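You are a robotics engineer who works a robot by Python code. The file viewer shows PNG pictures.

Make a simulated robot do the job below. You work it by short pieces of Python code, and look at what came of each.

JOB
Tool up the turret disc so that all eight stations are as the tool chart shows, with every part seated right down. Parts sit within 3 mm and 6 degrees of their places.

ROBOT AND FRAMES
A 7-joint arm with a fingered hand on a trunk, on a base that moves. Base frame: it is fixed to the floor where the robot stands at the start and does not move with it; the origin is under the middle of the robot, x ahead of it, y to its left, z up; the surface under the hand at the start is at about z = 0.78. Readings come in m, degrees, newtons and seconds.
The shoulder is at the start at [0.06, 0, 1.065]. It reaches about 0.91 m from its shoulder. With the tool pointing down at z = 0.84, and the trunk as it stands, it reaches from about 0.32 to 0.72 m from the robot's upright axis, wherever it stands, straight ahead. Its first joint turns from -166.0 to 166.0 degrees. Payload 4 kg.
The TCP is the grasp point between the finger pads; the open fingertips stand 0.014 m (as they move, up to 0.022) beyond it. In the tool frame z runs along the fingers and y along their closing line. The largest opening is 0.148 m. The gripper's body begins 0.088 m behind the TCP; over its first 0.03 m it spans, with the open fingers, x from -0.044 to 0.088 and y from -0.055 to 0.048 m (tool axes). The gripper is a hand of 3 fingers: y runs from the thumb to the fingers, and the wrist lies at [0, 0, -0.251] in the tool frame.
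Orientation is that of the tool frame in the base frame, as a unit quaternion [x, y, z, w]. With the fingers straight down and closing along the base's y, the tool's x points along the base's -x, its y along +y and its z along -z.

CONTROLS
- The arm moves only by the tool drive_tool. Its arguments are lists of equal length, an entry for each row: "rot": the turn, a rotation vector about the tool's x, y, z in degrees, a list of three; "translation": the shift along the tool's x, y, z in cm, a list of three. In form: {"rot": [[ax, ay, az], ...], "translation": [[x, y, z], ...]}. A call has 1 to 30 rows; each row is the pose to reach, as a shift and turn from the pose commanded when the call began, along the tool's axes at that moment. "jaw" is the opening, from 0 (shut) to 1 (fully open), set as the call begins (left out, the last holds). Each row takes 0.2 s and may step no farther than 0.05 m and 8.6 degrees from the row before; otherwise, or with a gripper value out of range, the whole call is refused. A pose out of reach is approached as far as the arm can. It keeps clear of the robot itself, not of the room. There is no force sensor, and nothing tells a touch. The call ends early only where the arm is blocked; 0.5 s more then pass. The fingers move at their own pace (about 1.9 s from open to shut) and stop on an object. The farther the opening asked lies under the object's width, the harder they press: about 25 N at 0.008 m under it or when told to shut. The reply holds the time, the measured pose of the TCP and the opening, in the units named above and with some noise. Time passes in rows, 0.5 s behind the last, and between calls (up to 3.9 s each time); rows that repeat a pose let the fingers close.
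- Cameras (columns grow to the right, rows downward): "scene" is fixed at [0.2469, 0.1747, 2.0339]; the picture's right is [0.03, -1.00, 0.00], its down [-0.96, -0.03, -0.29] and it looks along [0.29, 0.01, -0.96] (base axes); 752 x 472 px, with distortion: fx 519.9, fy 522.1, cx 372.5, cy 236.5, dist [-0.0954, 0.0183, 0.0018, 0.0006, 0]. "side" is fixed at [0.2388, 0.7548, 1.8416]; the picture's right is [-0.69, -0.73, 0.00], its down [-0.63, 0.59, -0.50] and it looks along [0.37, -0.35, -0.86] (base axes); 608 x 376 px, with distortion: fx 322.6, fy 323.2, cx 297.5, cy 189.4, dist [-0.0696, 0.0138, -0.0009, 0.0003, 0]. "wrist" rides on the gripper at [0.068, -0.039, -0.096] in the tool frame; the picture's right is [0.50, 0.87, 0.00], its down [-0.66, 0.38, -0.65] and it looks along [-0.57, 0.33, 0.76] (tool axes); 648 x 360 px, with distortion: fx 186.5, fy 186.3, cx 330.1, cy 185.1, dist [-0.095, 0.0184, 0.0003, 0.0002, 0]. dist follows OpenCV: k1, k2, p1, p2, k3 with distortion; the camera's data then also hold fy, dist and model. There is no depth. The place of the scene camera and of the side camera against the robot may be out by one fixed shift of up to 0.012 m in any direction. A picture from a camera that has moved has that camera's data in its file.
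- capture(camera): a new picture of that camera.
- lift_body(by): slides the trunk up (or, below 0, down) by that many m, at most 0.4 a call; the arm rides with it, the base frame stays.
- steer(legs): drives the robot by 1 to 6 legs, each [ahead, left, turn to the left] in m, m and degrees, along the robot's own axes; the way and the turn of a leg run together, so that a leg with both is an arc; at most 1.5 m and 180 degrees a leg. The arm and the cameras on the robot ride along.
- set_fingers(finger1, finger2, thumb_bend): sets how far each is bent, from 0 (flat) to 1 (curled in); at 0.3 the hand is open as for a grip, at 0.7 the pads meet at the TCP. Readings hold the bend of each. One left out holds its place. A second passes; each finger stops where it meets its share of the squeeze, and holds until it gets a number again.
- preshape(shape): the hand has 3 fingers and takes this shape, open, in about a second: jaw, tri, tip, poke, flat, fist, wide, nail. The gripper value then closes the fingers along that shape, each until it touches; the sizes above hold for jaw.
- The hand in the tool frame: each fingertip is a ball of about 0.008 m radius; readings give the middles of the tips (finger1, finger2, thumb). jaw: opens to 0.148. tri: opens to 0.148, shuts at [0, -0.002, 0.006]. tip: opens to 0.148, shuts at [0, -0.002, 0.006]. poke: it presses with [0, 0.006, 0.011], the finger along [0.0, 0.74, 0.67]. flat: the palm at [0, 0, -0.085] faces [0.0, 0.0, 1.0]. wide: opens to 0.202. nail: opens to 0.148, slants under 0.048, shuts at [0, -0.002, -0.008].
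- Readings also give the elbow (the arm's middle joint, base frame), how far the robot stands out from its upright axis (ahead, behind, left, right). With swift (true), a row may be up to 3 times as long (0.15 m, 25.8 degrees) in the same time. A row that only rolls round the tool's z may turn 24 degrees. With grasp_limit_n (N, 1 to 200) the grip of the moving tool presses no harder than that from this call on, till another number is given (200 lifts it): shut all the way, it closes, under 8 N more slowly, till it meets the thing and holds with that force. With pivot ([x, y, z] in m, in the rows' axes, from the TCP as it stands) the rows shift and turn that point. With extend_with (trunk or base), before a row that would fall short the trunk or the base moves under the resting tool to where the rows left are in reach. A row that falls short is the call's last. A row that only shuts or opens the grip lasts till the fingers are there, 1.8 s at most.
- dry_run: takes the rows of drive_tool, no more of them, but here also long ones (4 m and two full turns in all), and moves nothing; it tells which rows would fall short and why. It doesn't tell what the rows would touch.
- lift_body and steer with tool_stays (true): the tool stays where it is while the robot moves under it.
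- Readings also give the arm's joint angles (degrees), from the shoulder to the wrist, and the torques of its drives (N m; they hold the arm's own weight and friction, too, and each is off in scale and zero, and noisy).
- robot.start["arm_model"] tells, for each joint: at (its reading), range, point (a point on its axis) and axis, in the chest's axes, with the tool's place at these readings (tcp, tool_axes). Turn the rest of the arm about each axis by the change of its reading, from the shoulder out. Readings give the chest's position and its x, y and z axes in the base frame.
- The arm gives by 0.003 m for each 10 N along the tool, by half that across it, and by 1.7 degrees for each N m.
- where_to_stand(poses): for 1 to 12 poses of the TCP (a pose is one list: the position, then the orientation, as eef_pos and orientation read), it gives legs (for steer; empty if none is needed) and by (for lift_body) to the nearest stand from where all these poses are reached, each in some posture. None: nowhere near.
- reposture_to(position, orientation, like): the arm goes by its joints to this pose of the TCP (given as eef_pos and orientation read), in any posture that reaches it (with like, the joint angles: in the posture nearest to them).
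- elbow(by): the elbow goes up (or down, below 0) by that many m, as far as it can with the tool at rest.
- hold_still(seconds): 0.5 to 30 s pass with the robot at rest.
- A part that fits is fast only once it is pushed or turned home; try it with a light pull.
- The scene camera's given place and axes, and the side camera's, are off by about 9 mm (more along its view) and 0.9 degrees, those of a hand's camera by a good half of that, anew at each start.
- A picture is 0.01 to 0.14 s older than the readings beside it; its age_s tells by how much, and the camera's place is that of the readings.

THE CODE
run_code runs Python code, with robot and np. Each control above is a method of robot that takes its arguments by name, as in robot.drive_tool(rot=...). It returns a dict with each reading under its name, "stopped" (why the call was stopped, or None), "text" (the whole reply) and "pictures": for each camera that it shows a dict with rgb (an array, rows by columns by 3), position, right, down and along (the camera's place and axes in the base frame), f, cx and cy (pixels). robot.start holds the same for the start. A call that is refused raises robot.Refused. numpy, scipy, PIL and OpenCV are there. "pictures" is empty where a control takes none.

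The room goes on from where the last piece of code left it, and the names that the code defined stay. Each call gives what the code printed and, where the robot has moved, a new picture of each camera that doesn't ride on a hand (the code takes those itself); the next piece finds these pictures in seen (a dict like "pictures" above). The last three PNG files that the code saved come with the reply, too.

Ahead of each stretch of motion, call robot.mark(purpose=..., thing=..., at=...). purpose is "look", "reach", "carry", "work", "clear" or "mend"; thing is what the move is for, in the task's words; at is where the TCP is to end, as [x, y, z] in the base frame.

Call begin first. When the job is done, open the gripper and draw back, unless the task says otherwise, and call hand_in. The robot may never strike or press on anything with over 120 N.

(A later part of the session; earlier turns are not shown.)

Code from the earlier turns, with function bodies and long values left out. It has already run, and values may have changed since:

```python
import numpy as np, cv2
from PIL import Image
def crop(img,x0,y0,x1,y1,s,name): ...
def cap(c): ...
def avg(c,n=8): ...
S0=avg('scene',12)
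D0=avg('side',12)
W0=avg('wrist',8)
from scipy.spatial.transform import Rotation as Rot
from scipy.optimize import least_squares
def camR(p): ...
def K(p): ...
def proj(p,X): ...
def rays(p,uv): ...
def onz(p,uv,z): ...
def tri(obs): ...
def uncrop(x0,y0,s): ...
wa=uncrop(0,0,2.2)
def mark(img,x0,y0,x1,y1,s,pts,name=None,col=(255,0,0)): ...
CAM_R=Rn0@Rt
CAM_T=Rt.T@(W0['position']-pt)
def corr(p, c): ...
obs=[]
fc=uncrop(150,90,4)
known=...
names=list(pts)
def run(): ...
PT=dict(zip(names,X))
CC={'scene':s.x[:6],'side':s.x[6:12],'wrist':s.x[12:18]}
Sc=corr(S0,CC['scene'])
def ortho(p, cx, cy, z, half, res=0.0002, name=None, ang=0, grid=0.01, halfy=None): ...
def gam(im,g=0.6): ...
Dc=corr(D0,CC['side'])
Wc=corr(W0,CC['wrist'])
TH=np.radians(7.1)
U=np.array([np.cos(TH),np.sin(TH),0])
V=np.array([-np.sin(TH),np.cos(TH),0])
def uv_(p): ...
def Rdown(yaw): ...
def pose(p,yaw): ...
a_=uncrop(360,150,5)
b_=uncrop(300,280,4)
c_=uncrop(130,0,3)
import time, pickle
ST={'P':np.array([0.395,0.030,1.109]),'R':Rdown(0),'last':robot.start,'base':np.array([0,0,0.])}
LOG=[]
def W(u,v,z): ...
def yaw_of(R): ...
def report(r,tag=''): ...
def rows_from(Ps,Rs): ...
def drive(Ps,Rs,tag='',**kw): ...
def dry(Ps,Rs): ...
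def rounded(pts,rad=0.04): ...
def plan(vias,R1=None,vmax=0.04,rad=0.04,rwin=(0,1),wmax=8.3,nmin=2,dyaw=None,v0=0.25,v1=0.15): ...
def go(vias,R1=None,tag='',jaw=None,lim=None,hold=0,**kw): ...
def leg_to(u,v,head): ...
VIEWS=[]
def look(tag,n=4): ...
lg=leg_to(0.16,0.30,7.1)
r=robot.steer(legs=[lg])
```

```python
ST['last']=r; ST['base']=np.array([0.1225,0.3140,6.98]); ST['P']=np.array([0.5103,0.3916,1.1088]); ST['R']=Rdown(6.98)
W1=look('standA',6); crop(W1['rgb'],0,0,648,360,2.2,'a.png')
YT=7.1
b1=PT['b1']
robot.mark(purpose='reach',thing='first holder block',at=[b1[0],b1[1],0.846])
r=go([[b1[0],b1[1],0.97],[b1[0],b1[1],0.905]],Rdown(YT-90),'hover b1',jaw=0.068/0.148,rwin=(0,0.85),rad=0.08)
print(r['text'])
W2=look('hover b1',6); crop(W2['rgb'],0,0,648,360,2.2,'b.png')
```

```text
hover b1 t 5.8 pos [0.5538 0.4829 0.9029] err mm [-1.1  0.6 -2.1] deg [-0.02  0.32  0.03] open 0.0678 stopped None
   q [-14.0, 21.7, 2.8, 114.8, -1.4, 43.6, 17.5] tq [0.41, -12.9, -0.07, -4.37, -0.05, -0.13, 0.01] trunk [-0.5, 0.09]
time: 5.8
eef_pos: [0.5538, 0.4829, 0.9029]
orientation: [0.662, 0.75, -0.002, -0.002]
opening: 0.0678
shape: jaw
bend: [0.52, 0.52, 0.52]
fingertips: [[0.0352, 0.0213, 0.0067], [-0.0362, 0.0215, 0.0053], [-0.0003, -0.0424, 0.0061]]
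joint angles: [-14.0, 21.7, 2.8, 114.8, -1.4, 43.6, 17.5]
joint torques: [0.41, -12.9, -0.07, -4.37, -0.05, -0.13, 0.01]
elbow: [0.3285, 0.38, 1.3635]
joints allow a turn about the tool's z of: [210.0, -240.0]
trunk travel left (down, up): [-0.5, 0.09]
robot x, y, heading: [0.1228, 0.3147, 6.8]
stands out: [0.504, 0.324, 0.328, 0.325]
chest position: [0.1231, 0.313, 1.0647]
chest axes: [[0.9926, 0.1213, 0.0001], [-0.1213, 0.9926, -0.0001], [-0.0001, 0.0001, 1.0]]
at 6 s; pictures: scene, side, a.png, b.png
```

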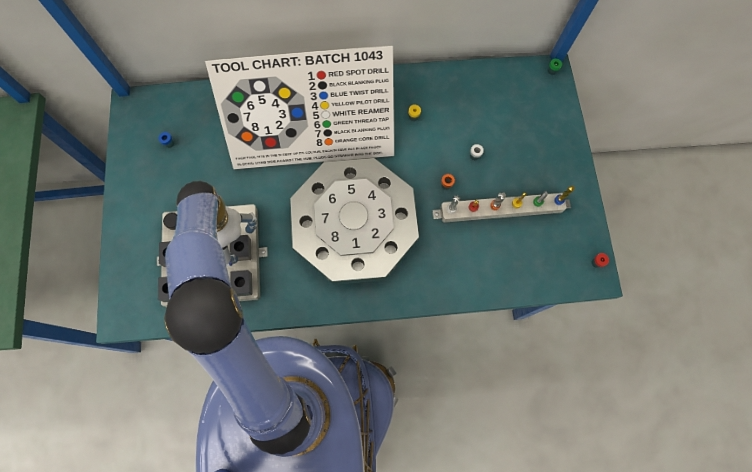

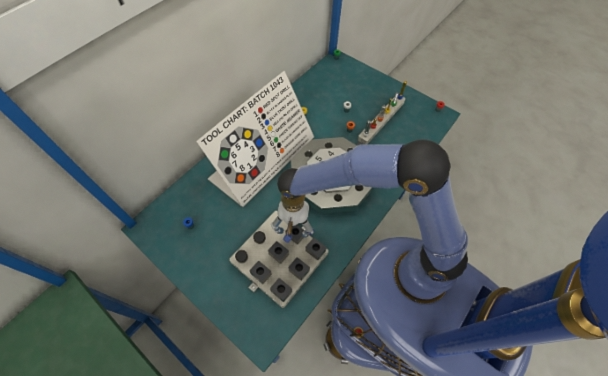

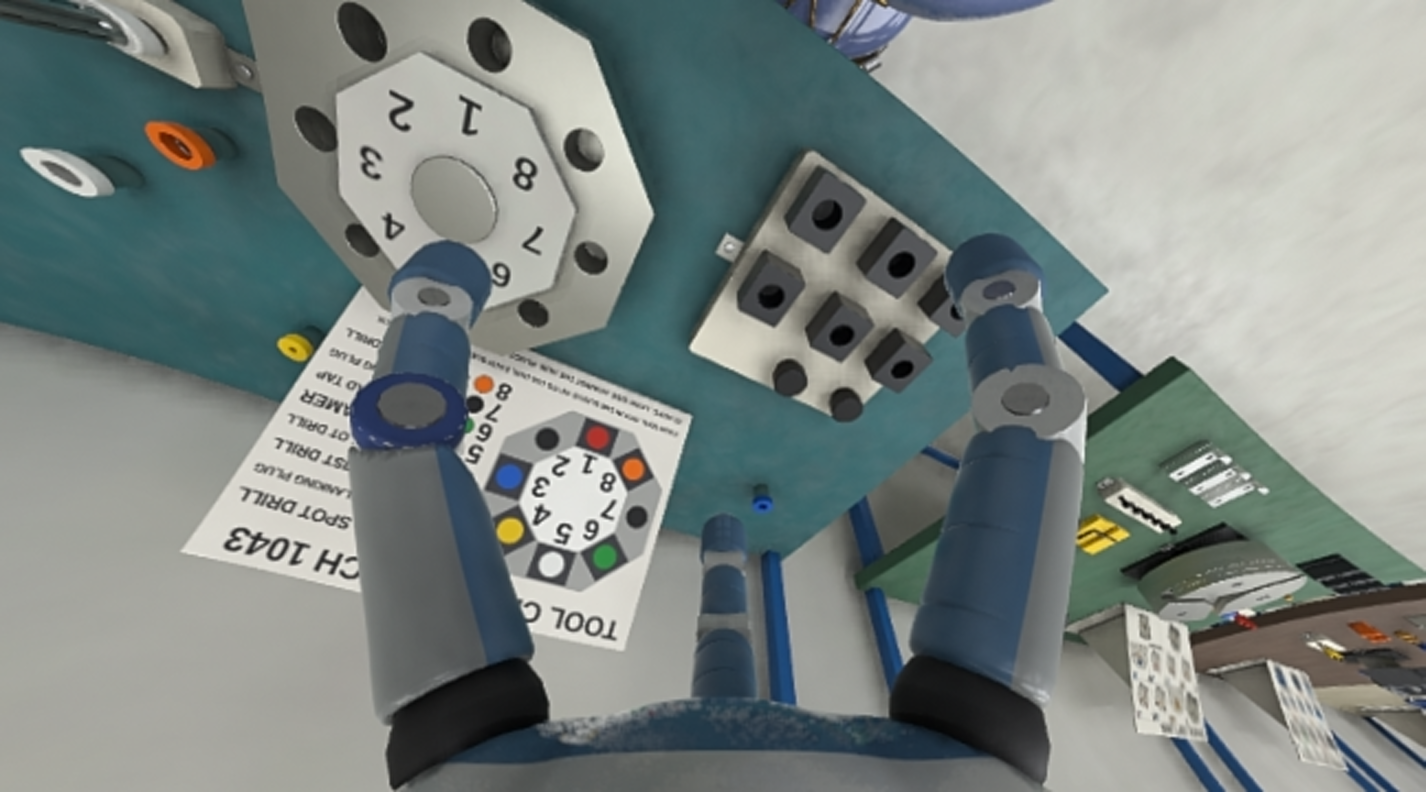

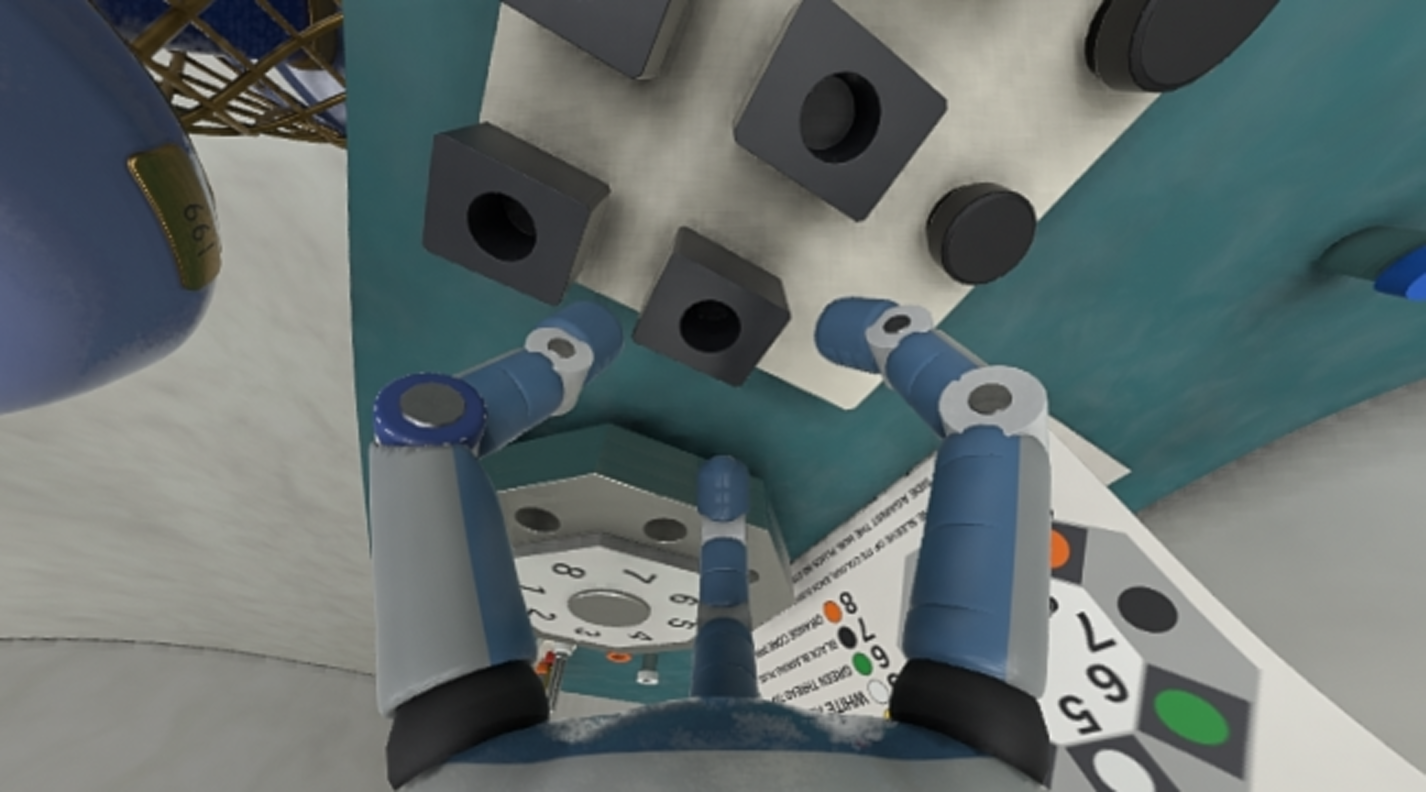

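```python
CAM_T0=np.array([0.068,-0.039,-0.096])
def mount(p):
    Rt_=Rot.from_quat(p['r']['orientation']).as_matrix(); return camR(p)@Rt_, Rt_.T@(p['position']-np.array(p['r']['eef_pos']))
for p in VIEWS: print(*mount(p))
def toolcam(c=np.zeros(6)):
    q={k:W0[k] for k in ('f','fy','cx','cy','dist')}; q['position']=CAM_T.copy(); q['right'],q['down'],q['along']=CAM_R
    return corr(q,c)
tc=toolcam(CC['wrist'])
def onplane(p,uv,n,d):
    r_=rays(p,uv); t=(d-n@p['position'])/(r_@n); return p['position']+r_*t[:,None]
e=np.array([np.cos(np.radians(30)),np.sin(np.radians(30)),0]); n=np.array([e[1],-e[0],0])
for nm,uvs in {'open':[(1025,398),(999,289)],'68':[(990,398),(897,323)]}.items():
    X=onplane(tc,[wa(*a) for a in uvs],n,0.009); print(nm,X@e,X[:,2])
for nm,uvs in {'open tip':[(993,275)],'68 tip':[(848,335)],'base':[(965,690)]}.items():
    X=onplane(tc,[wa(*a) for a in uvs],n,0.0); print(nm,X@e,X[:,2])
crop(W2['rgb'],150,110,500,330,4,'a.png')
crop(seen['side']['rgb'],260,180,340,260,12,'b.png')
```

```text
[[ 0.5015  0.8651  0.0006]
 [-0.6544  0.3798 -0.6538]
 [-0.5659  0.3275  0.7567]] [ 0.0691 -0.0394 -0.0965]
[[ 0.5007  0.8656 -0.0002]
 [-0.6559  0.3793 -0.6526]
 [-0.5648  0.3269  0.7577]] [ 0.0673 -0.0395 -0.0963]
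[[ 0.4993  0.8664 -0.0029]
 [-0.656   0.3759 -0.6544]
 [-0.5659  0.3287  0.7561]] [ 0.0681 -0.0382 -0.0967]
open [0.0638 0.0745] [-0.0443 -0.0143]
68 [0.0593 0.0529] [-0.0416 -0.0103]
open tip [0.0812] [0.0039]
68 tip [0.0417] [0.0065]
base [0.0379] [-0.0804]
at 6 s; pictures: a.png, b.png
```

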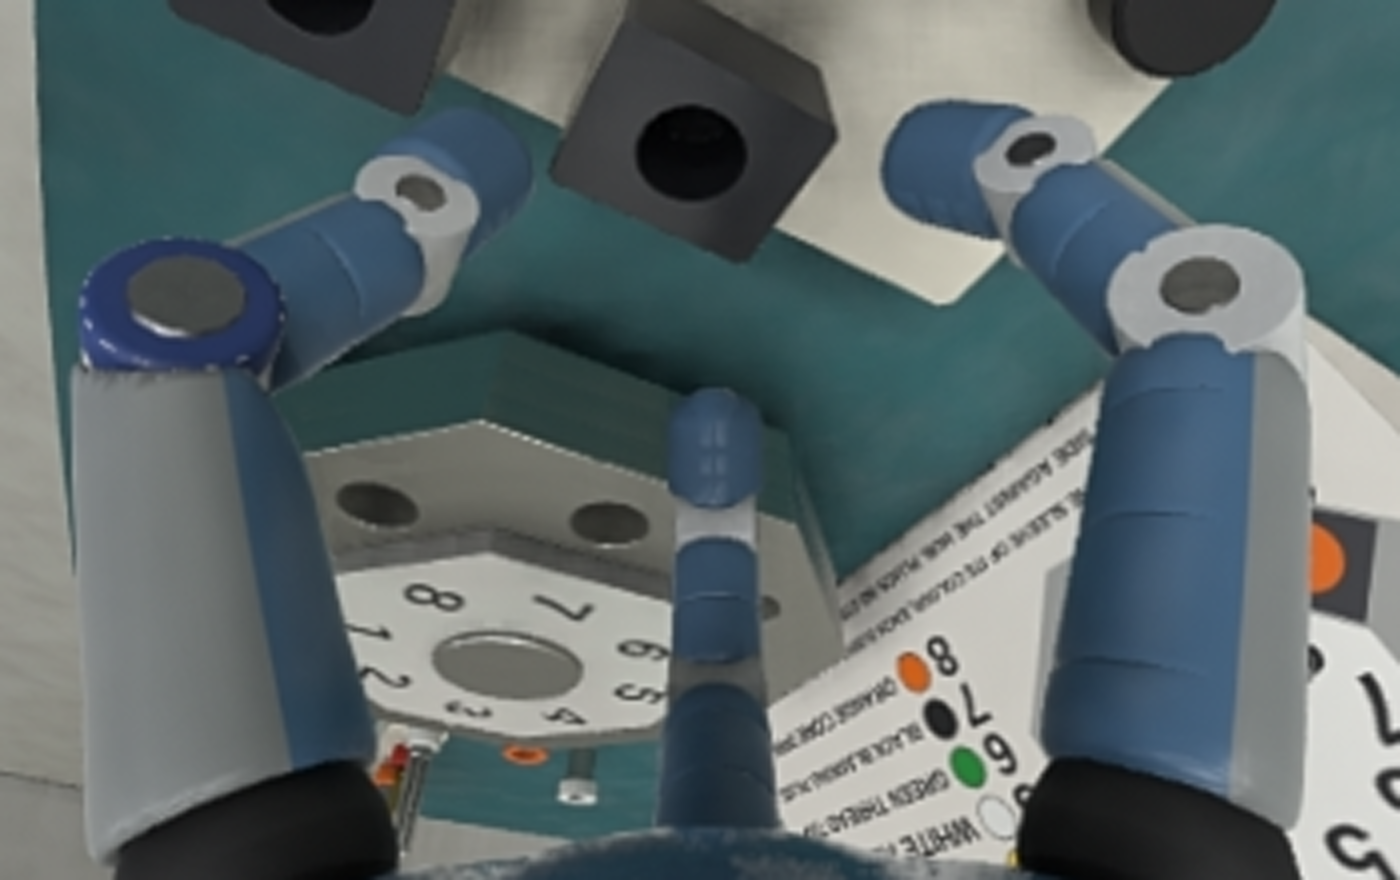

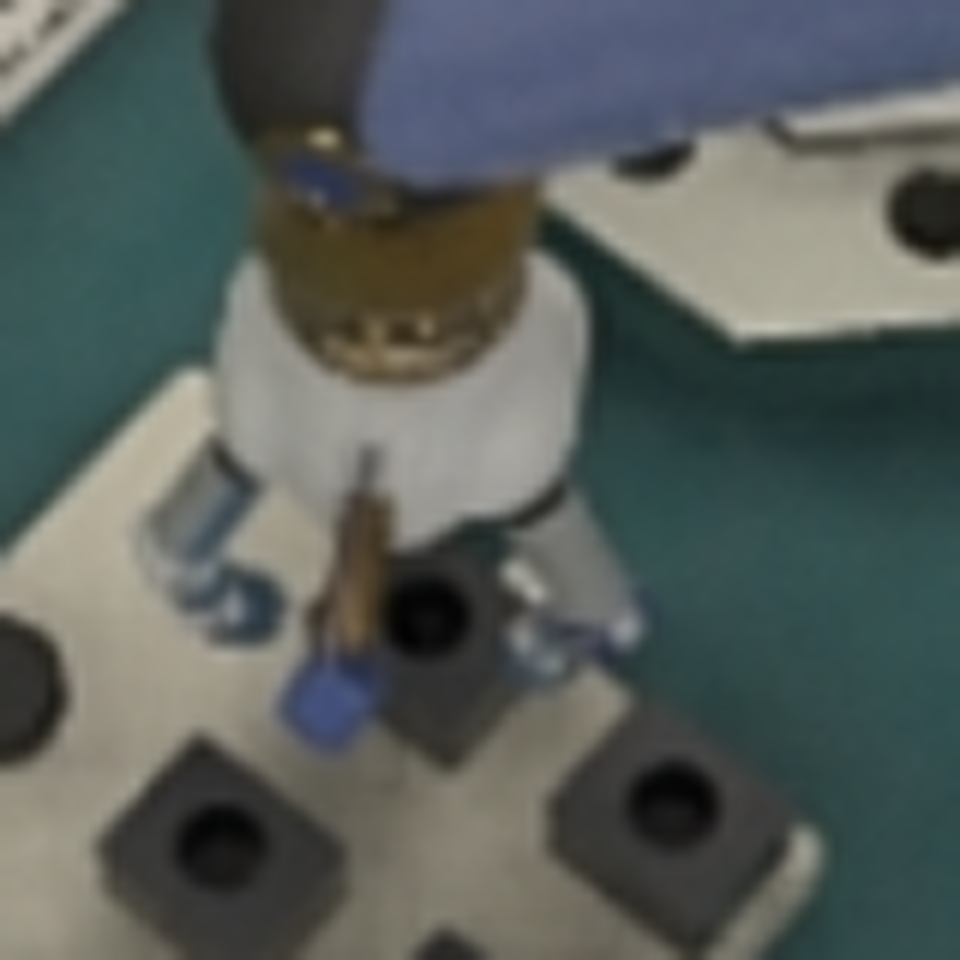

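```python
from scipy.ndimage import map_coordinates, gaussian_filter
def circ(c,r,n=36):
    a=np.arange(n)*2*np.pi/n; e=np.c_[np.cos(a),np.sin(a),0*a]; return np.array(c)+r*e, np.c_[-e[:,1],e[:,0],0*a]
def poly(vs,n=8,m=0.15):
    P_=[];T_=[]
    for a,b in zip(vs,np.roll(vs,-1,0)):
        t=np.linspace(m,1-m,n)[:,None]; P_.append(a+(b-a)*t); T_.append(np.tile((b-a)/np.linalg.norm(b-a),(n,1)))
    return np.vstack(P_),np.vstack(T_)
def ev(a): a=np.radians(a); return np.array([np.cos(a),np.sin(a),0])
def octa(c,ap,th,n=10): return poly(np.array([c+ap/np.cos(np.pi/8)*ev(th+22.5+45*i) for i in range(8)]),n,.1)
def rect(c,a,b,th,n=8): return poly(np.array([c+sa*a*ev(th)+sb_*b*ev(th+90) for sa,sb_ in ((1,1),(-1,1),(-1,-1),(1,-1))]),n,.15)
M=dict(dx=0.6387,dy=0.2141,dz=0.84,dth=7.1,R=0.1155,rh=0.0152,ap=0.151,hap=0.093,hz=0.85,bz=0.8474,rb=0.012,ba=0.026,bb=0.021,pz=0.8286,rp=0.0185,sz=0.8107,rs=0.016)
for i in range(1,7): M['b%dx'%i],M['b%dy'%i],M['b%dt'%i]=*PT['b%d'%i][:2],7.1
for k in ['p1','p2','white','orange','green','yellow','red','blue']: M[k+'x'],M[k+'y']=PT[k][:2]
PHI={1:180,2:225,3:270,4:315,5:0,6:45,7:90,8:135}
def hole(k,M): return np.array([M['dx'],M['dy'],M['dz']])+M['R']*ev(M['dth']+PHI[k])
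def feat(k,M):
    if k[0]=='h' and k[1].isdigit(): return circ(hole(int(k[1]),M),M['rh'])
    if k=='oct': return octa(np.array([M['dx'],M['dy'],M['dz']]),M['ap'],M['dth'])
    if k=='hub': return octa(np.array([M['dx'],M['dy'],M['hz']]),M['hap'],M['dth'])
    if k[0]=='b' and k[1].isdigit():
        c=np.array([M[k[:2]+'x'],M[k[:2]+'y'],M['bz']])
        return circ(c,M['rb']) if len(k)==2 else rect(c,M['ba'],M['bb'],M[k[:2]+'t'])
    if k in('p1','p2'): return circ([M[k+'x'],M[k+'y'],M['pz']],M['rp'])
    return circ([M[k+'x'],M[k+'y'],M['sz']],M['rs'])
ALLF=['h%d'%i for i in range(1,9)]+['oct','hub']+['b%d'%i for i in range(1,7)]+['b%dr'%i for i in range(1,7)]+['p1','p2','white','orange','green','yellow','red','blue']
def overlay(p,Xs,box=None,s=2.2,name=None,g=0.7,extra=None):
    h,w=p['rgb'].shape[:2]; x0,y0,x1,y1=box or (0,0,w,h)
    c=cv2.resize(np.ascontiguousarray(gam(p['rgb'],g)[y0:y1,x0:x1]),None,fx=s,fy=s,interpolation=cv2.INTER_CUBIC)
    def dots(uv,col):
        for u,v in uv:
            if abs(u)<2000 and abs(v)<2000: cv2.circle(c,(int(round(((u-x0+.5)*s-.5)*8)),int(round(((v-y0+.5)*s-.5)*8))),10,col,-1,cv2.LINE_AA,3)
    if len(Xs):
        X=np.vstack(Xs); cc=(X-p['position'])@camR(p).T; ok=(cc[:,2]>0.01)&(np.hypot(cc[:,0],cc[:,1])<2.6*cc[:,2])
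        dots(proj(p,X[ok]),(255,0,0))
    if extra is not None: dots(extra,(0,255,0))
    if name: Image.fromarray(c).save(name)
    return c
overlay(corr(W1,CC['wrist']),[feat(k,M)[0] for k in ALLF],name='a.png')
overlay(corr(W2,CC['wrist']),[feat(k,M)[0] for k in ALLF],name='b.png');
```

```text
at 6 s; pictures: a.png, b.png
```

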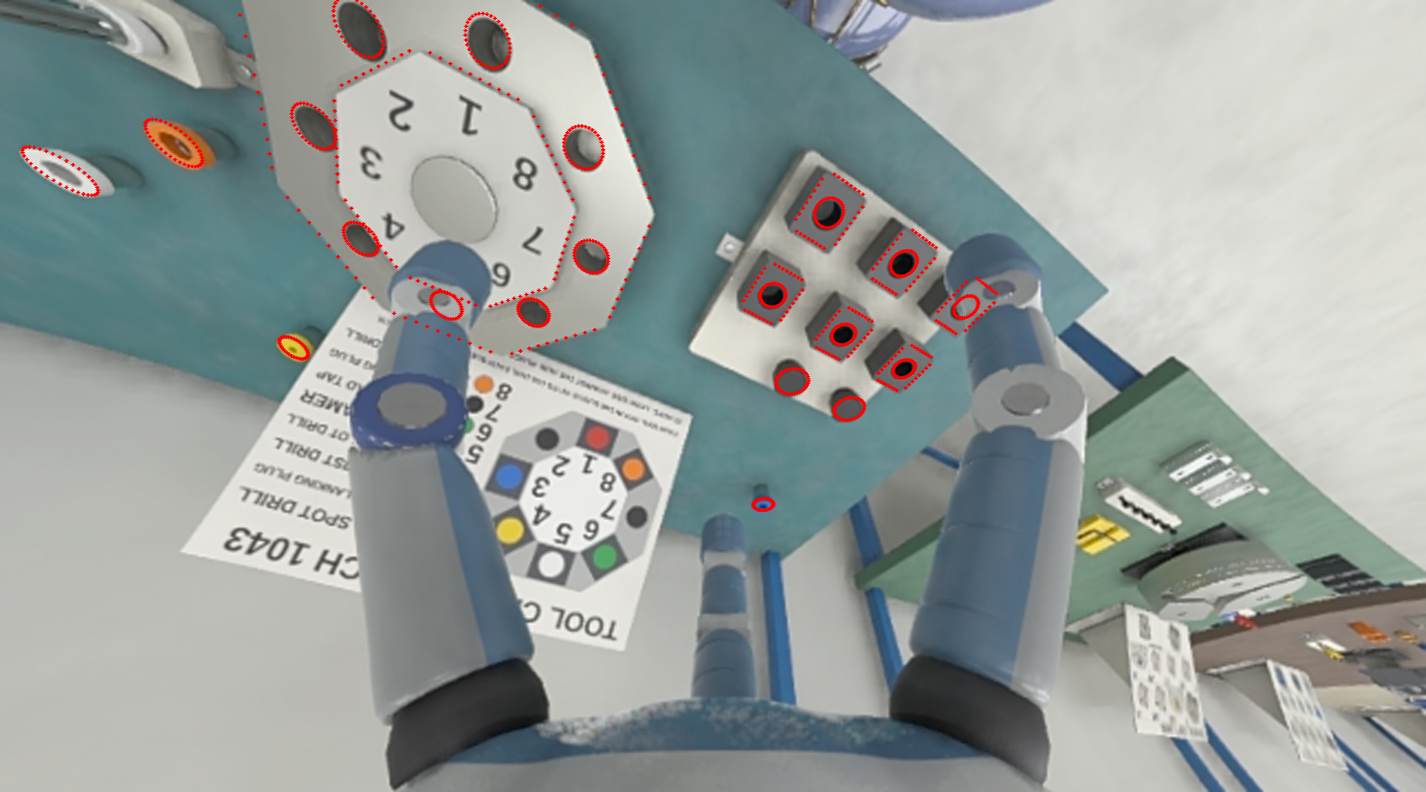

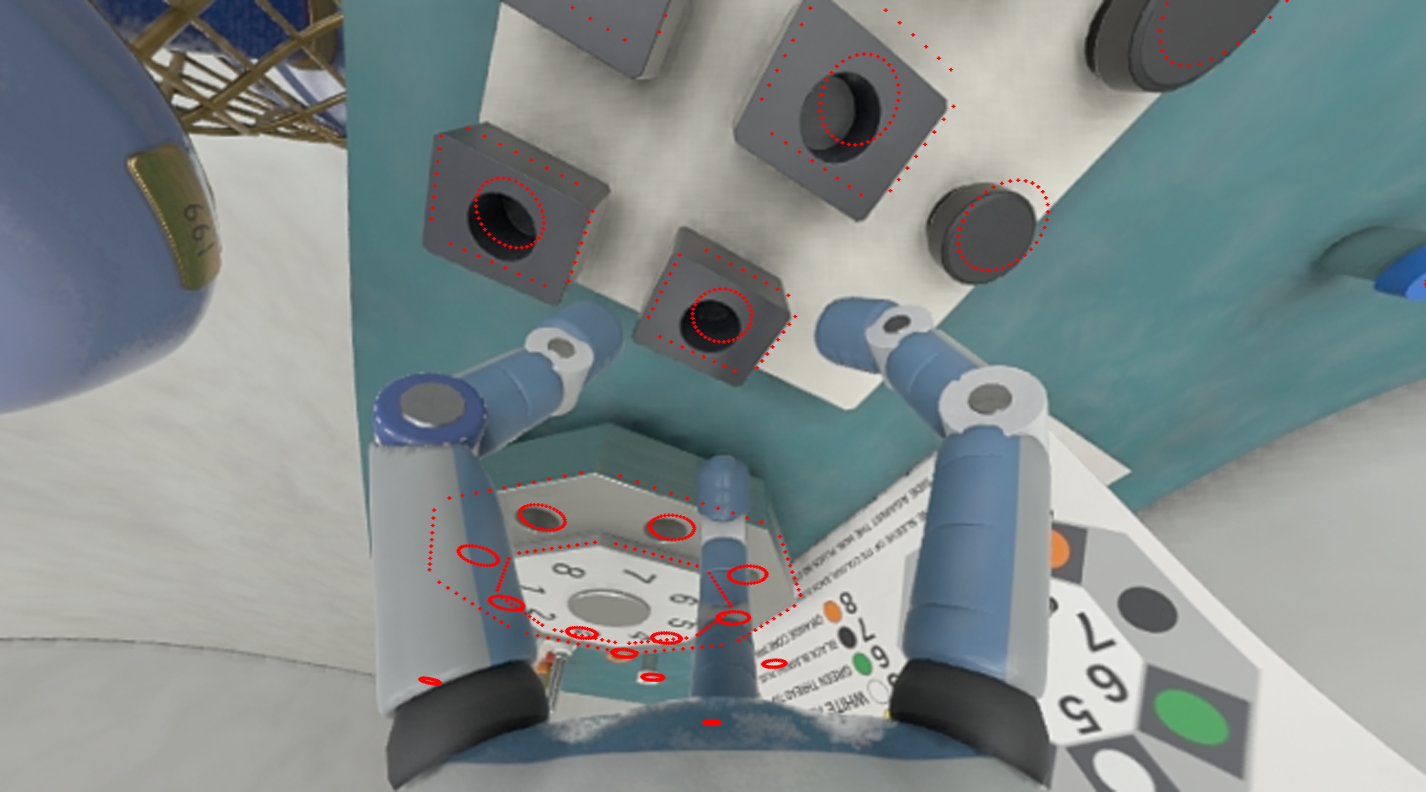

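```python
add={W1['tag']:(W1,{'h1':(489,44),'h2':(362,32),'h3':(316,129),'h7':(591,258),'h8':(584,149),'h6':(533,313),'cap':(453,198),'b2':(827,213),'b1':(771,296),'b4':(901,264),'b3':(841,335),'b5':(902,370),'p1':(790,379),'p2':(846,406),'blue':(763,505),'yellow':(293,348),'orange':(177,144),'white':(62,172),'chartTL':(624,650),'chartTR':(181,551),'chartBL':(692,414)}),
     W2['tag']:(W2,{'b1':(711,325),'b2':(502,225),'b3':(840,118),'p1':(988,236),'h8':(537,520),'h7':(665,530),'cap':(609,608),'white':(648,678),'orange':(619,657)})}
for p,d in add.values():
    for k,a in d.items(): obs.append((p,k,wa(*a),0.5))
def run2():
    X0=np.array([PT[k] for k in names]); vs=[S0,D0,W0,W1,W2]
    def res(x):
        C={'scene':x[:6],'side':x[6:12],'wrist':x[12:18]}; X=x[18:].reshape(-1,3); r=[]
        V_={id(p):corr(p,C[p['cam']]) for p in vs}
        for p in vs:
            o=[a for a in obs if a[0] is p]
            r+=list(((proj(V_[id(p)],X[[names.index(a[1]) for a in o]])-np.array([a[2] for a in o]))/o[0][3]).ravel())
        for p,Xk,uv,s in known: r+=list((proj(V_[id(p)],Xk)[0]-uv)/s)
        r+=list(x[:3]/.009)+list(x[3:6]/.011)+list(x[6:9]/.009)+list(x[9:12]/.011)+list(x[12:15]/.003)+list(x[15:18]/.006)
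        for g in (['h%d'%i for i in range(1,9)],['b%d'%i for i in range(1,7)],['white','orange','green','yellow','red','blue'],['p1','p2'],['chartTL','chartTR'],['chartBL','chartBR']):
            z=np.array([X[names.index(k),2] for k in g]); r+=list((z-z.mean())/.0003)
        return np.array(r)
    return least_squares(res,np.r_[CC['scene'],CC['side'],CC['wrist'],X0.ravel()],loss='soft_l1',x_scale='jac')
s=run2(); print(s.cost); print(s.x[:18].reshape(3,6))
X=s.x[18:].reshape(-1,3); PT=dict(zip(names,X))
for k in names: print(k,PT[k],uv_(PT[k]))
CC={'scene':s.x[:6],'side':s.x[6:12],'wrist':s.x[12:18]}
print(np.round(s.fun[:len(obs)*2+14],1))
print(toolcam(CC['wrist'])['position'])
```

```text
41.02545013711408
[[ 0.0079 -0.0053  0.0051  0.0195 -0.0104  0.0019]
 [-0.0089  0.0009  0.0148  0.0025 -0.0018 -0.0026]
 [ 0.0018 -0.0036 -0.0028  0.0017 -0.0002 -0.0148]]
h1 [0.5206 0.1986 0.8412] [0.5412 0.1327 0.8412]
h2 [0.5644 0.1217 0.8411] [0.5751 0.051  0.8411]
h3 [0.6487 0.0983 0.8412] [0.6559 0.0174 0.8412]
h4 [0.7259 0.1399 0.8412] [0.7376 0.0491 0.8412]
h5 [0.7494 0.2262 0.8412] [0.7716 0.1318 0.8412]
h6 [0.7065 0.303  0.8412] [0.7386 0.2134 0.8412]
h7 [0.6208 0.3269 0.8413] [0.6565 0.2476 0.8413]
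h8 [0.5442 0.2832 0.8412] [0.575  0.2138 0.8412]
cap [0.6346 0.2111 0.8541] [0.6558 0.1311 0.8541]
b1 [0.5525 0.4797 0.8494] [0.6075 0.4077 0.8494]
b2 [0.4676 0.4693 0.8494] [0.522  0.4079 0.8494]
b3 [0.5423 0.5638 0.8494] [0.6078 0.4925 0.8494]
b4 [0.4577 0.554  0.8494] [0.5226 0.4932 0.8494]
b5 [0.5323 0.6491 0.8494] [0.6084 0.5783 0.8494]
b6 [0.4472 0.6389 0.8494] [0.5227 0.5788 0.8494]
p1 [0.6272 0.5748 0.8284] [0.6935 0.4929 0.8284]
p2 [0.6165 0.6589 0.8284] [0.6932 0.5776 0.8284]
white [ 0.8363 -0.0972  0.8131] [ 0.8178 -0.1998  0.8131]
orange [ 0.7498 -0.0204  0.8131] [ 0.7416 -0.1129  0.8131]
green [ 1.1071 -0.326   0.813 ] [ 1.0583 -0.4603  0.813 ]
yellow [0.9435 0.0649 0.8131] [ 0.9443 -0.0523  0.8131]
red [ 0.5577 -0.4006  0.8131] [ 0.5039 -0.4664  0.8131]
blue [0.8444 0.7149 0.813 ] [0.9263 0.6051 0.813 ]
bluetip [ 0.7056 -0.3003  0.9012] [ 0.6631 -0.3852  0.9012]
chartTL [0.9237 0.5517 1.0423] [0.9848 0.4333 1.0423]
chartTR [0.9747 0.1352 1.0422] [0.9839 0.0137 1.0422]
chartBL [0.7743 0.5332 0.7806] [0.8342 0.4334 0.7806]
chartBR [0.8267 0.1158 0.7806] [0.8347 0.0127 0.7806]
[-0.5 -0.1 -0.5 -0.4 -0.4 -0.6  0.9  0.   0.1 -0.1  0.1 -0.2 -0.1  0.5 -0.3 -0.1  1.2  0.5 -0.1 -0.1 -0.   0.4  0.6 -0.  -0.   0.2 -0.1 -0.2 -0.1 -0.1 -0.2
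 -0.5  0.7 -0.   0.5  0.  -0.1  0.1 -0.3  0.2  0.2  0.2 -0.3 -0.3 -1.4 -0.4  1.2  0.4 -0.2  0.2 -1.  -0.1  0.5  0.8  0.   0.1 -0.   0.5  0.2  0.   0.1  0.8
  0.1 -0.   0.   0.2  0.1  0.4  0.   0.1 -0.1  0.   0.5  0.6 -0.  -0.5  0.1  0.1  0.3 -0.2 -0.1 -0.4 -0.3 -0.1  0.2 -0.  -0.9  0.   0.2  0.2  0.1  0.2  0.1
  0.7  0.2 -0.1 -0.8 -0.1  1.5 -0.3  0.4 -0.8 -0.2 -0.4 -0.4 -0.2 -0.2  0.3 -0.8 -0.9 -0.2  0.5  0.5  0.2 -1.   0.5  1.2  0.8 -1.5  0.4  0.6 -0.2  0.1  0.9
 -0.3 -0.2 -0.5  1.  -0.   0.7 -0.1 -0.1  0.4  0.6  1.1  0.3  0.1 -0.5  0.2 -2.2 -0.3  3.2  0.2 -1.2 -0.4 -0.4 -0.6 -0.2  0.3 -0.9  0.  -0.8 -0.9 -0.5  0.
 -0.   0.   1.   0.1  0.5 -0.1 -0.3  0.2  0.   0.3 -0.5 -0.1 -0.9  0.2  2.1  0.6  1.7 -0.6 -0.8  0.1 -0.6 -0.5  0.2  0.5 -0.4 -0.4 -0.  -0.9  0.   0.2  0.6
  0.  -0.2 -0.   0.2  0.3 -0.1 -1.1 -0.2  0.5 -0.3  0.6 -0.5 -0.  -0.3  0.7  1.1  0.9 -1.8  1.   1.1 -0.1 -1.9  0.5  0.7 -1.1 -0.8  1.7  0.6 -0.7  0.2 -2.1
  1. ]
[ 0.074  -0.0402 -0.0962]
at 6 s; pictures: none, as the robot has not moved
```

```python
def finger_pts(rt):
    # joint chain (r,z) of a finger for tip radius rt
    mid=np.interp(rt,[0.008,0.042,0.082],[0.045,0.0593,0.0638]); midz=np.interp(rt,[0.008,0.042,0.082],[-0.037,-0.0416,-0.0443])
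    dis=np.interp(rt,[0.008,0.042,0.082],[0.024,0.0529,0.0745]); disz=np.interp(rt,[0.008,0.042,0.082],[-0.007,-0.0103,-0.0143])
    return np.array([[0.038,-0.085],[mid,midz],[dis,disz],[rt,0.006]])
def hand_spheres(tips,step=0.003):
    out=[]
    for t,a in zip(tips,(30,150,270)):
        ch=finger_pts(np.hypot(t[0],t[1]))
        for a0,a1 in zip(ch[:-1],ch[1:]):
            for s_ in np.linspace(0,1,int(np.linalg.norm(a1-a0)/step)+2):
                q=a0+(a1-a0)*s_; out.append(q[0]*ev(a)+[0,0,q[1]])
    return np.array(out)
def handmask(p,rad=0.0125):
    tc=toolcam(CC['wrist']); m=np.zeros((360,648),np.uint8); m[308:]=1
    C=hand_spheres(p['r']['fingertips'])
    a=np.arange(16)*np.pi/8
    for c in C:
        d=c-tc['position']; d/=np.linalg.norm(d); e1=np.cross(d,[0,0,1.]); e1/=np.linalg.norm(e1); e2=np.cross(d,e1)
        uv=proj(tc,c+rad*(np.cos(a)[:,None]*e1+np.sin(a)[:,None]*e2))
        cv2.fillConvexPoly(m,np.round(uv).astype(np.int32),1)
    return m
def edges(p,q,X,T,rng=2.0,mask=None,thr=5.0,pol=0,chan=None):
    """p picture, q camera; returns idx, measured px, normal"""
    key='_f'
    if key not in p: p[key]=[gaussian_filter(p['rgb'][:,:,i].astype(float),0.5) for i in range(3)]
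    cc=(X-q['position'])@camR(q).T; ok=(cc[:,2]>0.01)&(np.hypot(cc[:,0],cc[:,1])<2.4*cc[:,2])
    uv=proj(q,X); t=proj(q,X+T*1e-4)-uv; t/=np.linalg.norm(t,axis=1)[:,None]+1e-12; n=np.c_[t[:,1],-t[:,0]]
    out=proj(q,X+np.cross(T,[0,0,1.])*1e-4)-uv; sg=np.sign((out*n).sum(1)); n*=np.where(sg==0,1,sg)[:,None]
    h,w=p['rgb'].shape[:2]; ok&=(uv[:,0]>3)&(uv[:,0]<w-4)&(uv[:,1]>3)&(uv[:,1]<h-4)
    if mask is not None:
        ii=np.clip(np.round(uv).astype(int),0,[w-1,h-1]); ok&=mask[ii[:,1],ii[:,0]]==0
    s=np.arange(-rng-.5,rng+.51,0.125); I=[];Q=[];N=[]
    for i in np.where(ok)[0]:
        g=uv[i]+s[:,None,None]*n[i]+np.array([-.6,0,.6])[None,:,None]*t[i]
        pr=np.array([map_coordinates(f,[g[...,1],g[...,0]],order=1,mode='nearest').mean(1) for f in p[key]])
        d=(pr[:,8:]-pr[:,:-8])
        m=pol*d.mean(0) if pol else np.sqrt((d**2).mean(0))
        if chan is not None: m=np.array(chan)@d
        j=np.argmax(m)
        if j==0 or j==len(m)-1 or m[j]<thr: continue
        lo=j;hi=j
        while lo>0 and m[lo-1]>.7*m[j]: lo-=1
        while hi<len(m)-1 and m[hi+1]>.7*m[j]: hi+=1
        wgt=m[lo:hi+1]-.7*m[j]; off=(s[4:-4][lo:hi+1]*wgt).sum()/wgt.sum()
        I.append(i);Q.append(uv[i]+off*n[i]);N.append(n[i])
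    return np.array(I,int),np.array(Q).reshape(-1,2),np.array(N).reshape(-1,2)
def toolpose(p):
    # tool pose implied by the camera's given place
    Rt_=camR(p).T@CAM_R; return p['position']-Rt_@CAM_T,Rt_
def vcam(p,C=None,d=None):
    C=C or CC; d=p.get('d',np.zeros(6)) if d is None else d
    q={k:p[k] for k in ('f','fy','cx','cy','dist','position','right','down','along')}
    q=corr(q,C[p['cam']])
    if p['cam']=='wrist':
        t0,_=toolpose(p); Rd=Rot.from_rotvec(d[3:]).as_matrix()
        q['position']=t0+d[:3]+Rd@(q['position']-t0); q['right'],q['down'],q['along']=camR(q)@Rd.T
    return q
def polof(k):
    return 1 if (k[0]=='h' and k[1].isdigit()) or (k[0]=='b' and k[1].isdigit() and len(k)==2) else 0
def BA(views,free,rng=2.0,sp=0.0007,sr=0.002,freecam=('scene','side','wrist'),verbose=True):
    E=[]
    for p in views:
        q=vcam(p); mk=handmask(p) if p['cam']=='wrist' else None
        if 'xmask' in p: mk=p['xmask'] if mk is None else mk|p['xmask']
        e=[]
        for k in p['feats']:
            X,T=feat(k,M); I,Q,N=edges(p,q,X,T,rng,mk,pol=polof(k))
            if len(I)>3: e.append((k,I,Q,N))
        E.append(e); p['E']=e
    wv=[p for p in views if p['cam']=='wrist']; nf=len(free); nc=len(freecam)
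    x0=np.r_[[M[k] for k in free],np.concatenate([CC[c] for c in freecam]+[p.get('d',np.zeros(6)) for p in wv])]
    def unpack(x):
        m=dict(M); m.update(zip(free,x[:nf])); C=dict(CC)
        for i,c in enumerate(freecam): C[c]=x[nf+6*i:nf+6*i+6]
        return m,C,x[nf+6*nc:].reshape(-1,6)
    def res(x):
        m,C,D=unpack(x); r=[]; F={}; j=0
        for p,e in zip(views,E):
            d=None
            if p['cam']=='wrist': d=D[j]; j+=1
            if not e: continue
            q=vcam(p,C,d)
            for k,*_ in e:
                if k not in F: F[k]=feat(k,m)[0]
            X=np.vstack([F[k][I] for k,I,_,_ in e]); Q=np.vstack([a[2] for a in e]); N=np.vstack([a[3] for a in e])
            r.append(((proj(q,X)-Q)*N).sum(1)/0.3)
        n0=sum(map(len,r)); r0=np.concatenate(r); r0=np.sign(r0)*np.sqrt(np.log1p(r0**2))*0.6
        pr=[(D[:,:3]/sp).ravel(),(D[:,3:]/sr).ravel(),C['wrist'][:3]/.004,C['wrist'][3:]/.008,C['scene']/.012,C['side']/.012]
        tc=toolcam(C['wrist'])
        for Xk,uv,sg in HANDPTS: pr.append((proj(tc,Xk)[0]-uv)/sg)
        pr.append(np.array([(m[k]-M[k])/(0.01 if not k.endswith(('t','th')) else 3) for k in free]))
        res.r=r
        return np.concatenate([r0]+pr)
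    s=least_squares(res,x0,x_scale='jac',max_nfev=15,diff_step=None)
    m,C,D=unpack(s.x); M.update(m); CC.update(C); res(s.x)
    for p,d in zip(wv,D): p['d']=d
    if verbose:
        for p,r in zip([p for p,e in zip(views,E) if e],res.r): print(p.get('tag',p['cam']),len(r),'med px %.2f'%(np.median(np.abs(r))*.3),'d',np.round(p['d'][:3]*1000,2) if 'd' in p else '',np.round(np.degrees(p['d'][3:]),2) if 'd' in p else '')
        print('mount',toolcam(CC['wrist'])['position'],np.degrees(CC['wrist'][3:]))
    return s
ft=np.array(robot.start['fingertips']); f2=np.array(W2['r']['fingertips'])
HANDPTS=[(np.array([-0.071,0.041,0.006]),fc(716,612),1.0),(np.array([-0.0363,0.021,0.006]),uncrop(150,110,4)(715,432),1.0)]
M.update(dx=0.6351,dy=0.2122,dz=0.8412,R=0.115,hz=0.852,bz=0.8494,pz=0.8284,sz=0.813,dth=7.0)
for i in range(1,7): M['b%dx'%i],M['b%dy'%i]=PT['b%d'%i][:2]
for k in ['p1','p2','white','orange','green','yellow','red','blue']: M[k+'x'],M[k+'y']=PT[k][:2]
H=['h%d'%i for i in range(1,9)]; B=['b%d'%i for i in range(1,7)]; BR=[b+'r' for b in B]
S0['feats']=H+['oct']+B+BR; D0['feats']=H+B+['oct']
W0['feats']=['h1','h2','h3','h8','oct']; W1['feats']=['h1','h2','h3','h6','h7','h8','oct']+B[:5]+BR[:5]; W2['feats']=['h7','h8','oct','b1','b2','b3','b1r','b2r','b3r','b4r']
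FREE=['dx','dy','dz','dth','R','rh','ap','bz','rb','ba','bb']+[b+a for b in B for a in 'xyt']
t0=time.time()
for rng in (2.5,1.5,1.2): s=BA([S0,D0,W0,W1,W2],FREE,rng)
print(time.time()-t0,{k:round(float(M[k]),4) for k in FREE})
overlay(vcam(W1),[feat(k,M)[0] for k in ALLF],box=(100,0,470,200),s=4,name='a.png')
overlay(vcam(W2),[feat(k,M)[0] for k in ALLF],box=(170,0,520,300),s=4,name='b.png');
```

```text
scene 715 med px 0.09 d  
side 580 med px 0.14 d  
start 218 med px 0.15 d [ 0.17  0.04 -0.02] [ 0.02 -0.02 -0.02]
standA 579 med px 0.12 d [-0.2  -0.13  0.3 ] [ 0.05  0.04 -0.09]
hover b1 277 med px 0.15 d [ 0.01  0.13 -0.25] [-0.01  0.04  0.07]
mount [ 0.0743 -0.0412 -0.0976] [ 0.0345 -0.1613 -0.7986]
scene 724 med px 0.09 d  
side 576 med px 0.14 d  
start 218 med px 0.14 d [ 0.17  0.03 -0.  ] [ 0.03 -0.03 -0.02]
standA 579 med px 0.12 d [-0.24 -0.1   0.25] [ 0.06  0.05 -0.08]
hover b1 287 med px 0.18 d [ 0.03  0.12 -0.2 ] [-0.02  0.05  0.07]
mount [ 0.0745 -0.0413 -0.0977] [ 0.0596 -0.1451 -0.7662]
scene 730 med px 0.09 d  
side 579 med px 0.14 d  
start 214 med px 0.14 d [ 0.17  0.01 -0.01] [ 0.03 -0.04 -0.02]
standA 582 med px 0.12 d [-0.24 -0.09  0.21] [ 0.06  0.05 -0.08]
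hover b1 288 med px 0.18 d [ 0.04  0.12 -0.16] [-0.01  0.05  0.07]
mount [ 0.0746 -0.0413 -0.0977] [ 0.0689 -0.1466 -0.7544]
15.252344369888306 {'dx': 0.6347, 'dy': 0.2122, 'dz': 0.842, 'dth': 6.9888, 'R': 0.115, 'rh': 0.0151, 'ap': 0.1502, 'bz': 0.8512, 'rb': 0.0122, 'ba': 0.027, 'bb': 0.022, 'b1x': 0.5514, 'b1y': 0.4794, 'b1t': 7.1472, 'b2x': 0.467, 'b2y': 0.469, 'b2t': 6.99, 'b3x': 0.541, 'b3y': 0.564, 'b3t': 7.2144, 'b4x': 0.4566, 'b4y': 0.5535, 'b4t': 7.1962, 'b5x': 0.5308, 'b5y': 0.6485, 'b5t': 7.1574, 'b6x': 0.4463, 'b6y': 0.6381, 'b6t': 7.5542}
Traceback (most recent call last):
  File "code14", line 115, in <module>
    overlay(vcam(W1),[feat(k,M)[0] for k in ALLF],box=(100,0,470,200),s=4,name='a.png')
    ~~~~~~~^^^^^^^^^^^^^^^^^^^^^^^^^^^^^^^^^^^^^^^^^^^^^^^^^^^^^^^^^^^^^^^^^^^^^^^^^^^^
  File "code12", line 29, in overlay
    h,w=p['rgb'].shape[:2]; x0,y0,x1,y1=box or (0,0,w,h)
        ~^^^^^^^
KeyError: 'rgb'
at 6 s; pictures: none, as the robot has not moved
```

```python
def vv(p): q=vcam(p); q['rgb']=p['rgb']; return q
overlay(vv(W1),[feat(k,M)[0] for k in ALLF],box=(100,0,470,200),s=4,name='a.png')
ex=[rect(np.array([M[b+'x'],M[b+'y'],0.815]),M['ba'],M['bb'],M[b+'t'])[0] for b in ('b1','b2')]
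overlay(vv(W2),[feat(k,M)[0] for k in ALLF]+ex,box=(170,0,520,300),s=4,name='b.png',g=0.55);
def pos(p):
    t,R_=toolpose(p); d=p.get('d',np.zeros(6)); return t+d[:3],Rot.from_rotvec(d[3:])*Rot.from_matrix(R_)
for p in VIEWS:
    t,R_=pos(p); print(p['tag'],'vis-cmd',(t-p['cmdP'])*1000,np.degrees((R_*p['cmdR'].inv()).as_rotvec()),'read-cmd',(np.array(p['r']['eef_pos'])-p['cmdP'])*1000)
```

```text
start vis-cmd [ 0.3655  0.1139 -0.6063] [ 0.0268  0.0794 -0.1386] read-cmd [ 0.2  0.1 -0.6]
standA vis-cmd [ 0.4264  0.4918 -0.2427] [ 0.0419  0.0359 -0.1168] read-cmd [-1.   0.5 -0.2]
hover b1 vis-cmd [ 0.5123 -0.0717 -2.0031] [ 0.0545  0.1871 -0.0379] read-cmd [-1.0527  0.6089 -2.1   ]
at 6 s; pictures: a.png, b.png
```

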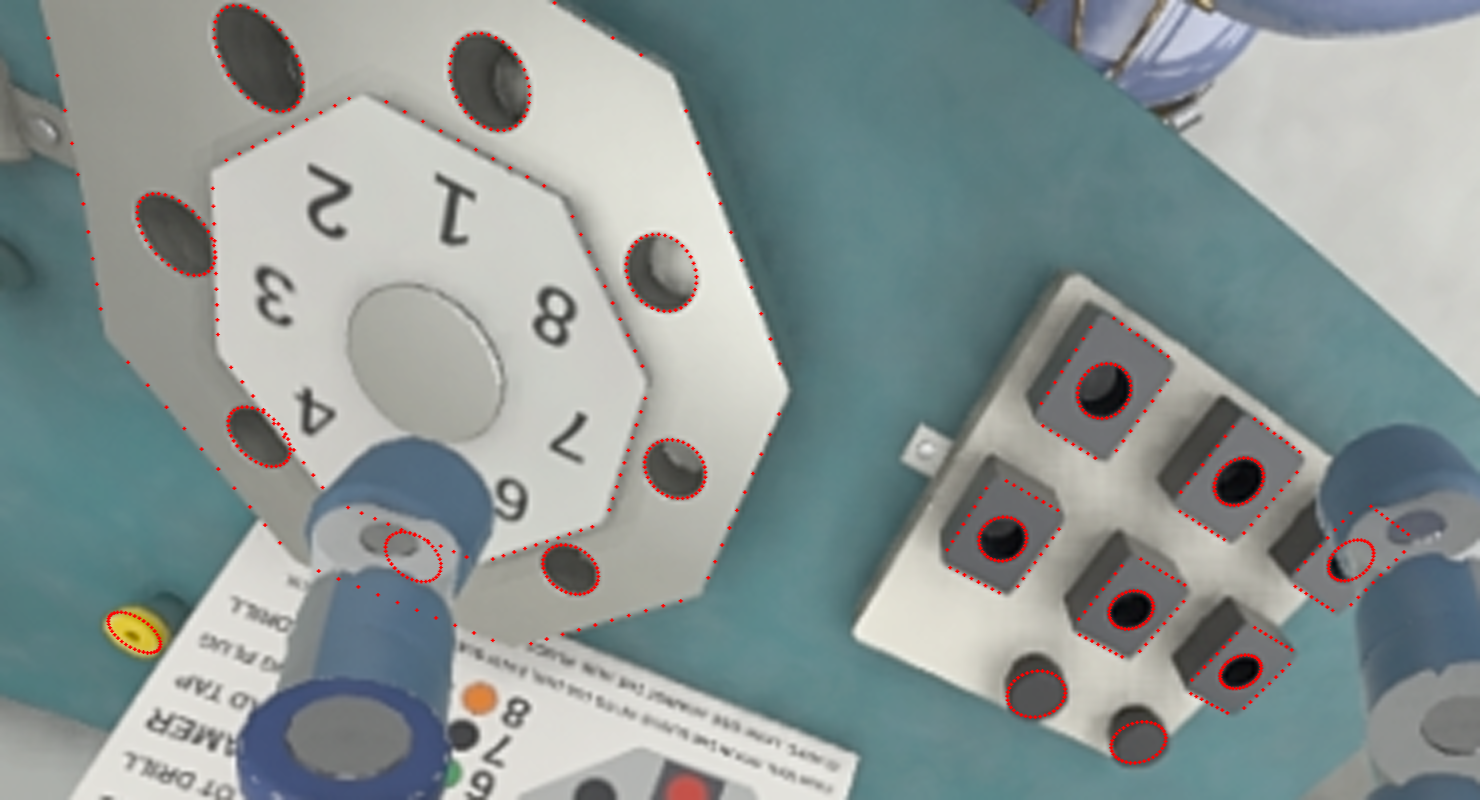

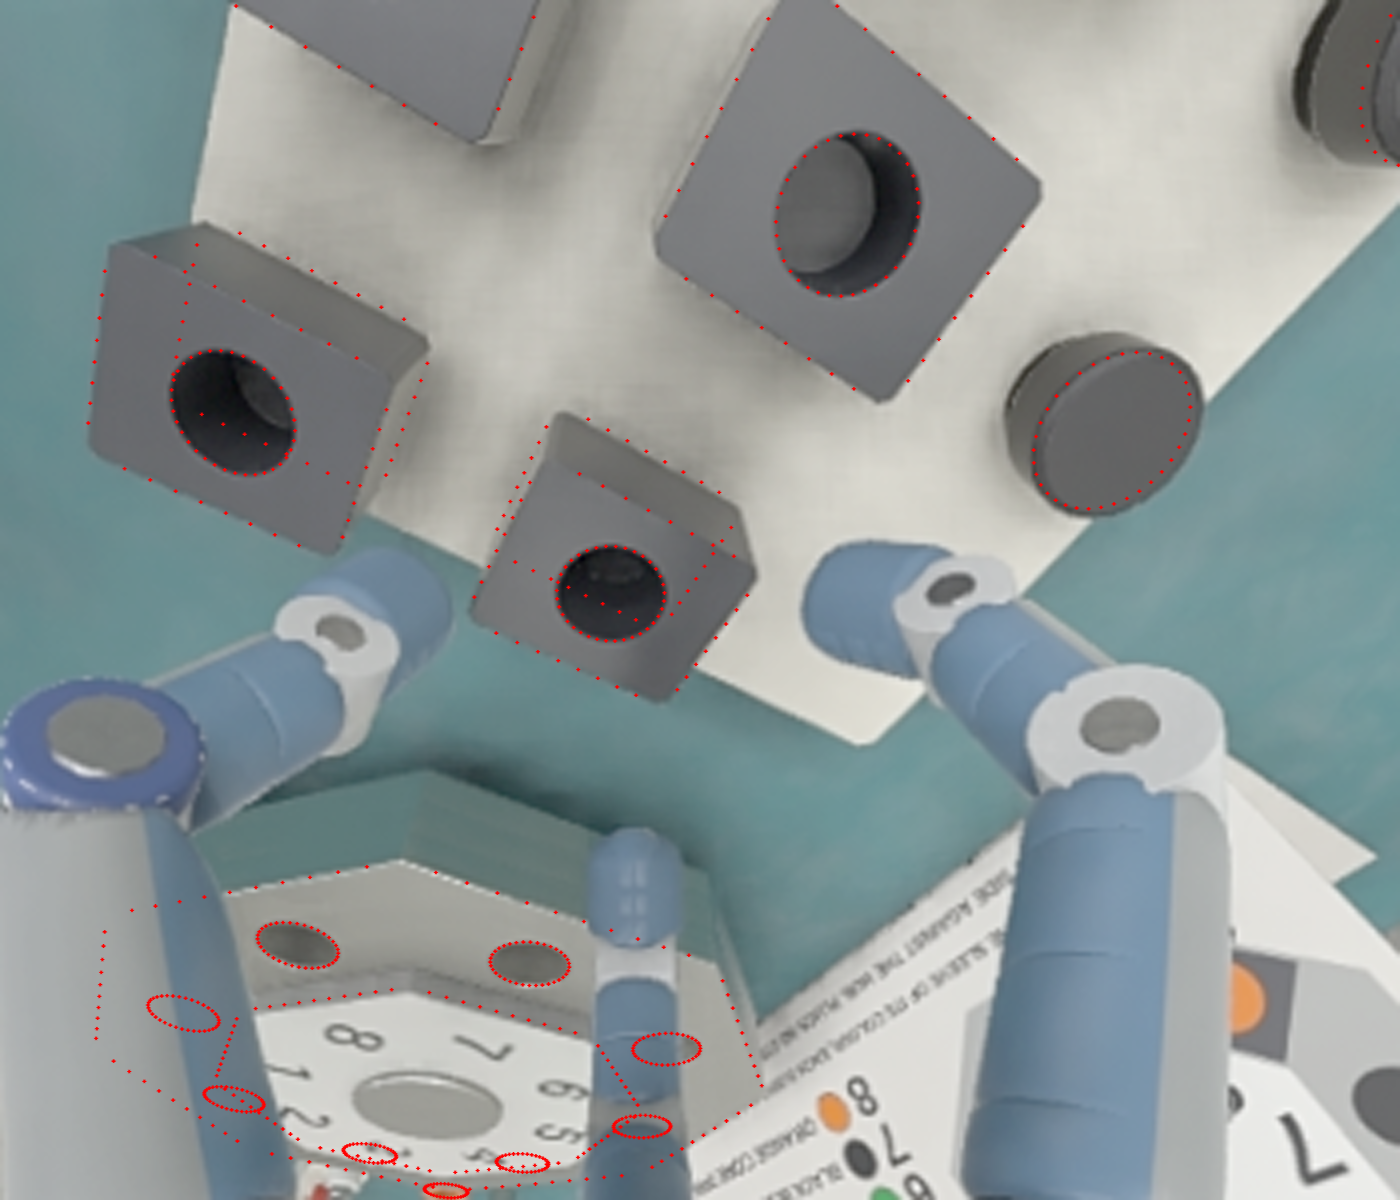

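```python
M['hap']=0.092; M['hz']=0.854
def offs(p):
    t,R_=pos(p); return t-p['cmdP'], R_*p['cmdR'].inv()
def grip(op,lim=None,tag='grip',n=1):
    k={} if lim is None else {'grasp_limit_n':lim}
    return drive([ST['P']]*n,[ST['R']]*n,tag,jaw=float(np.clip(op/0.148,0,1)),**k)
dP,dR=offs(W2)
tgt=np.array([M['b1x'],M['b1y'],M['bz']-0.005])
robot.mark(purpose='reach',thing='first holder block',at=tgt.tolist())
c=tgt-dP
r=go([c+[0,0,0.025],c],dR.inv()*Rdown(M['b1t']-90),'down b1',jaw=0.062/0.148,vmax=0.02,rwin=(0,.6))
p=look('pre b1'); crop(p['rgb'],150,60,520,320,3.6,'a.png')
r=grip(0); print(r['fingertips'],r['bend'])
p=look('held b1'); crop(p['rgb'],150,60,520,320,3.6,'b.png')
```

```text
down b1 t 7.0 pos [0.552  0.4799 0.8481] err mm [ 1.1  0.4 -0.1] deg [ 0.15 -0.05 -0.13] open 0.0615 stopped None
   q [-14.3, 27.9, 2.3, 117.9, -2.1, 34.0, 17.9] tq [0.27, -13.81, -0.25, -3.75, -0.08, -0.14, 0.06] trunk [-0.5, 0.09]
grip t 8.1 pos [0.5508 0.4808 0.8468] err mm [-0.1  1.3 -1.4] deg [ 0.15 -0.05 -0.13] open 0.0467 stopped None
   q [-14.3, 27.9, 2.3, 118.0, -2.1, 34.0, 17.9] tq [0.71, -14.01, -0.51, -5.52, -0.19, -0.96, 0.07] trunk [-0.5, 0.09]
[[0.0265, 0.0141, 0.0051], [-0.0277, 0.013, 0.0056], [-0.0006, -0.0294, 0.0056]] [0.58, 0.58, 0.58]
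at 8 s; pictures: scene, side, a.png, b.png
```

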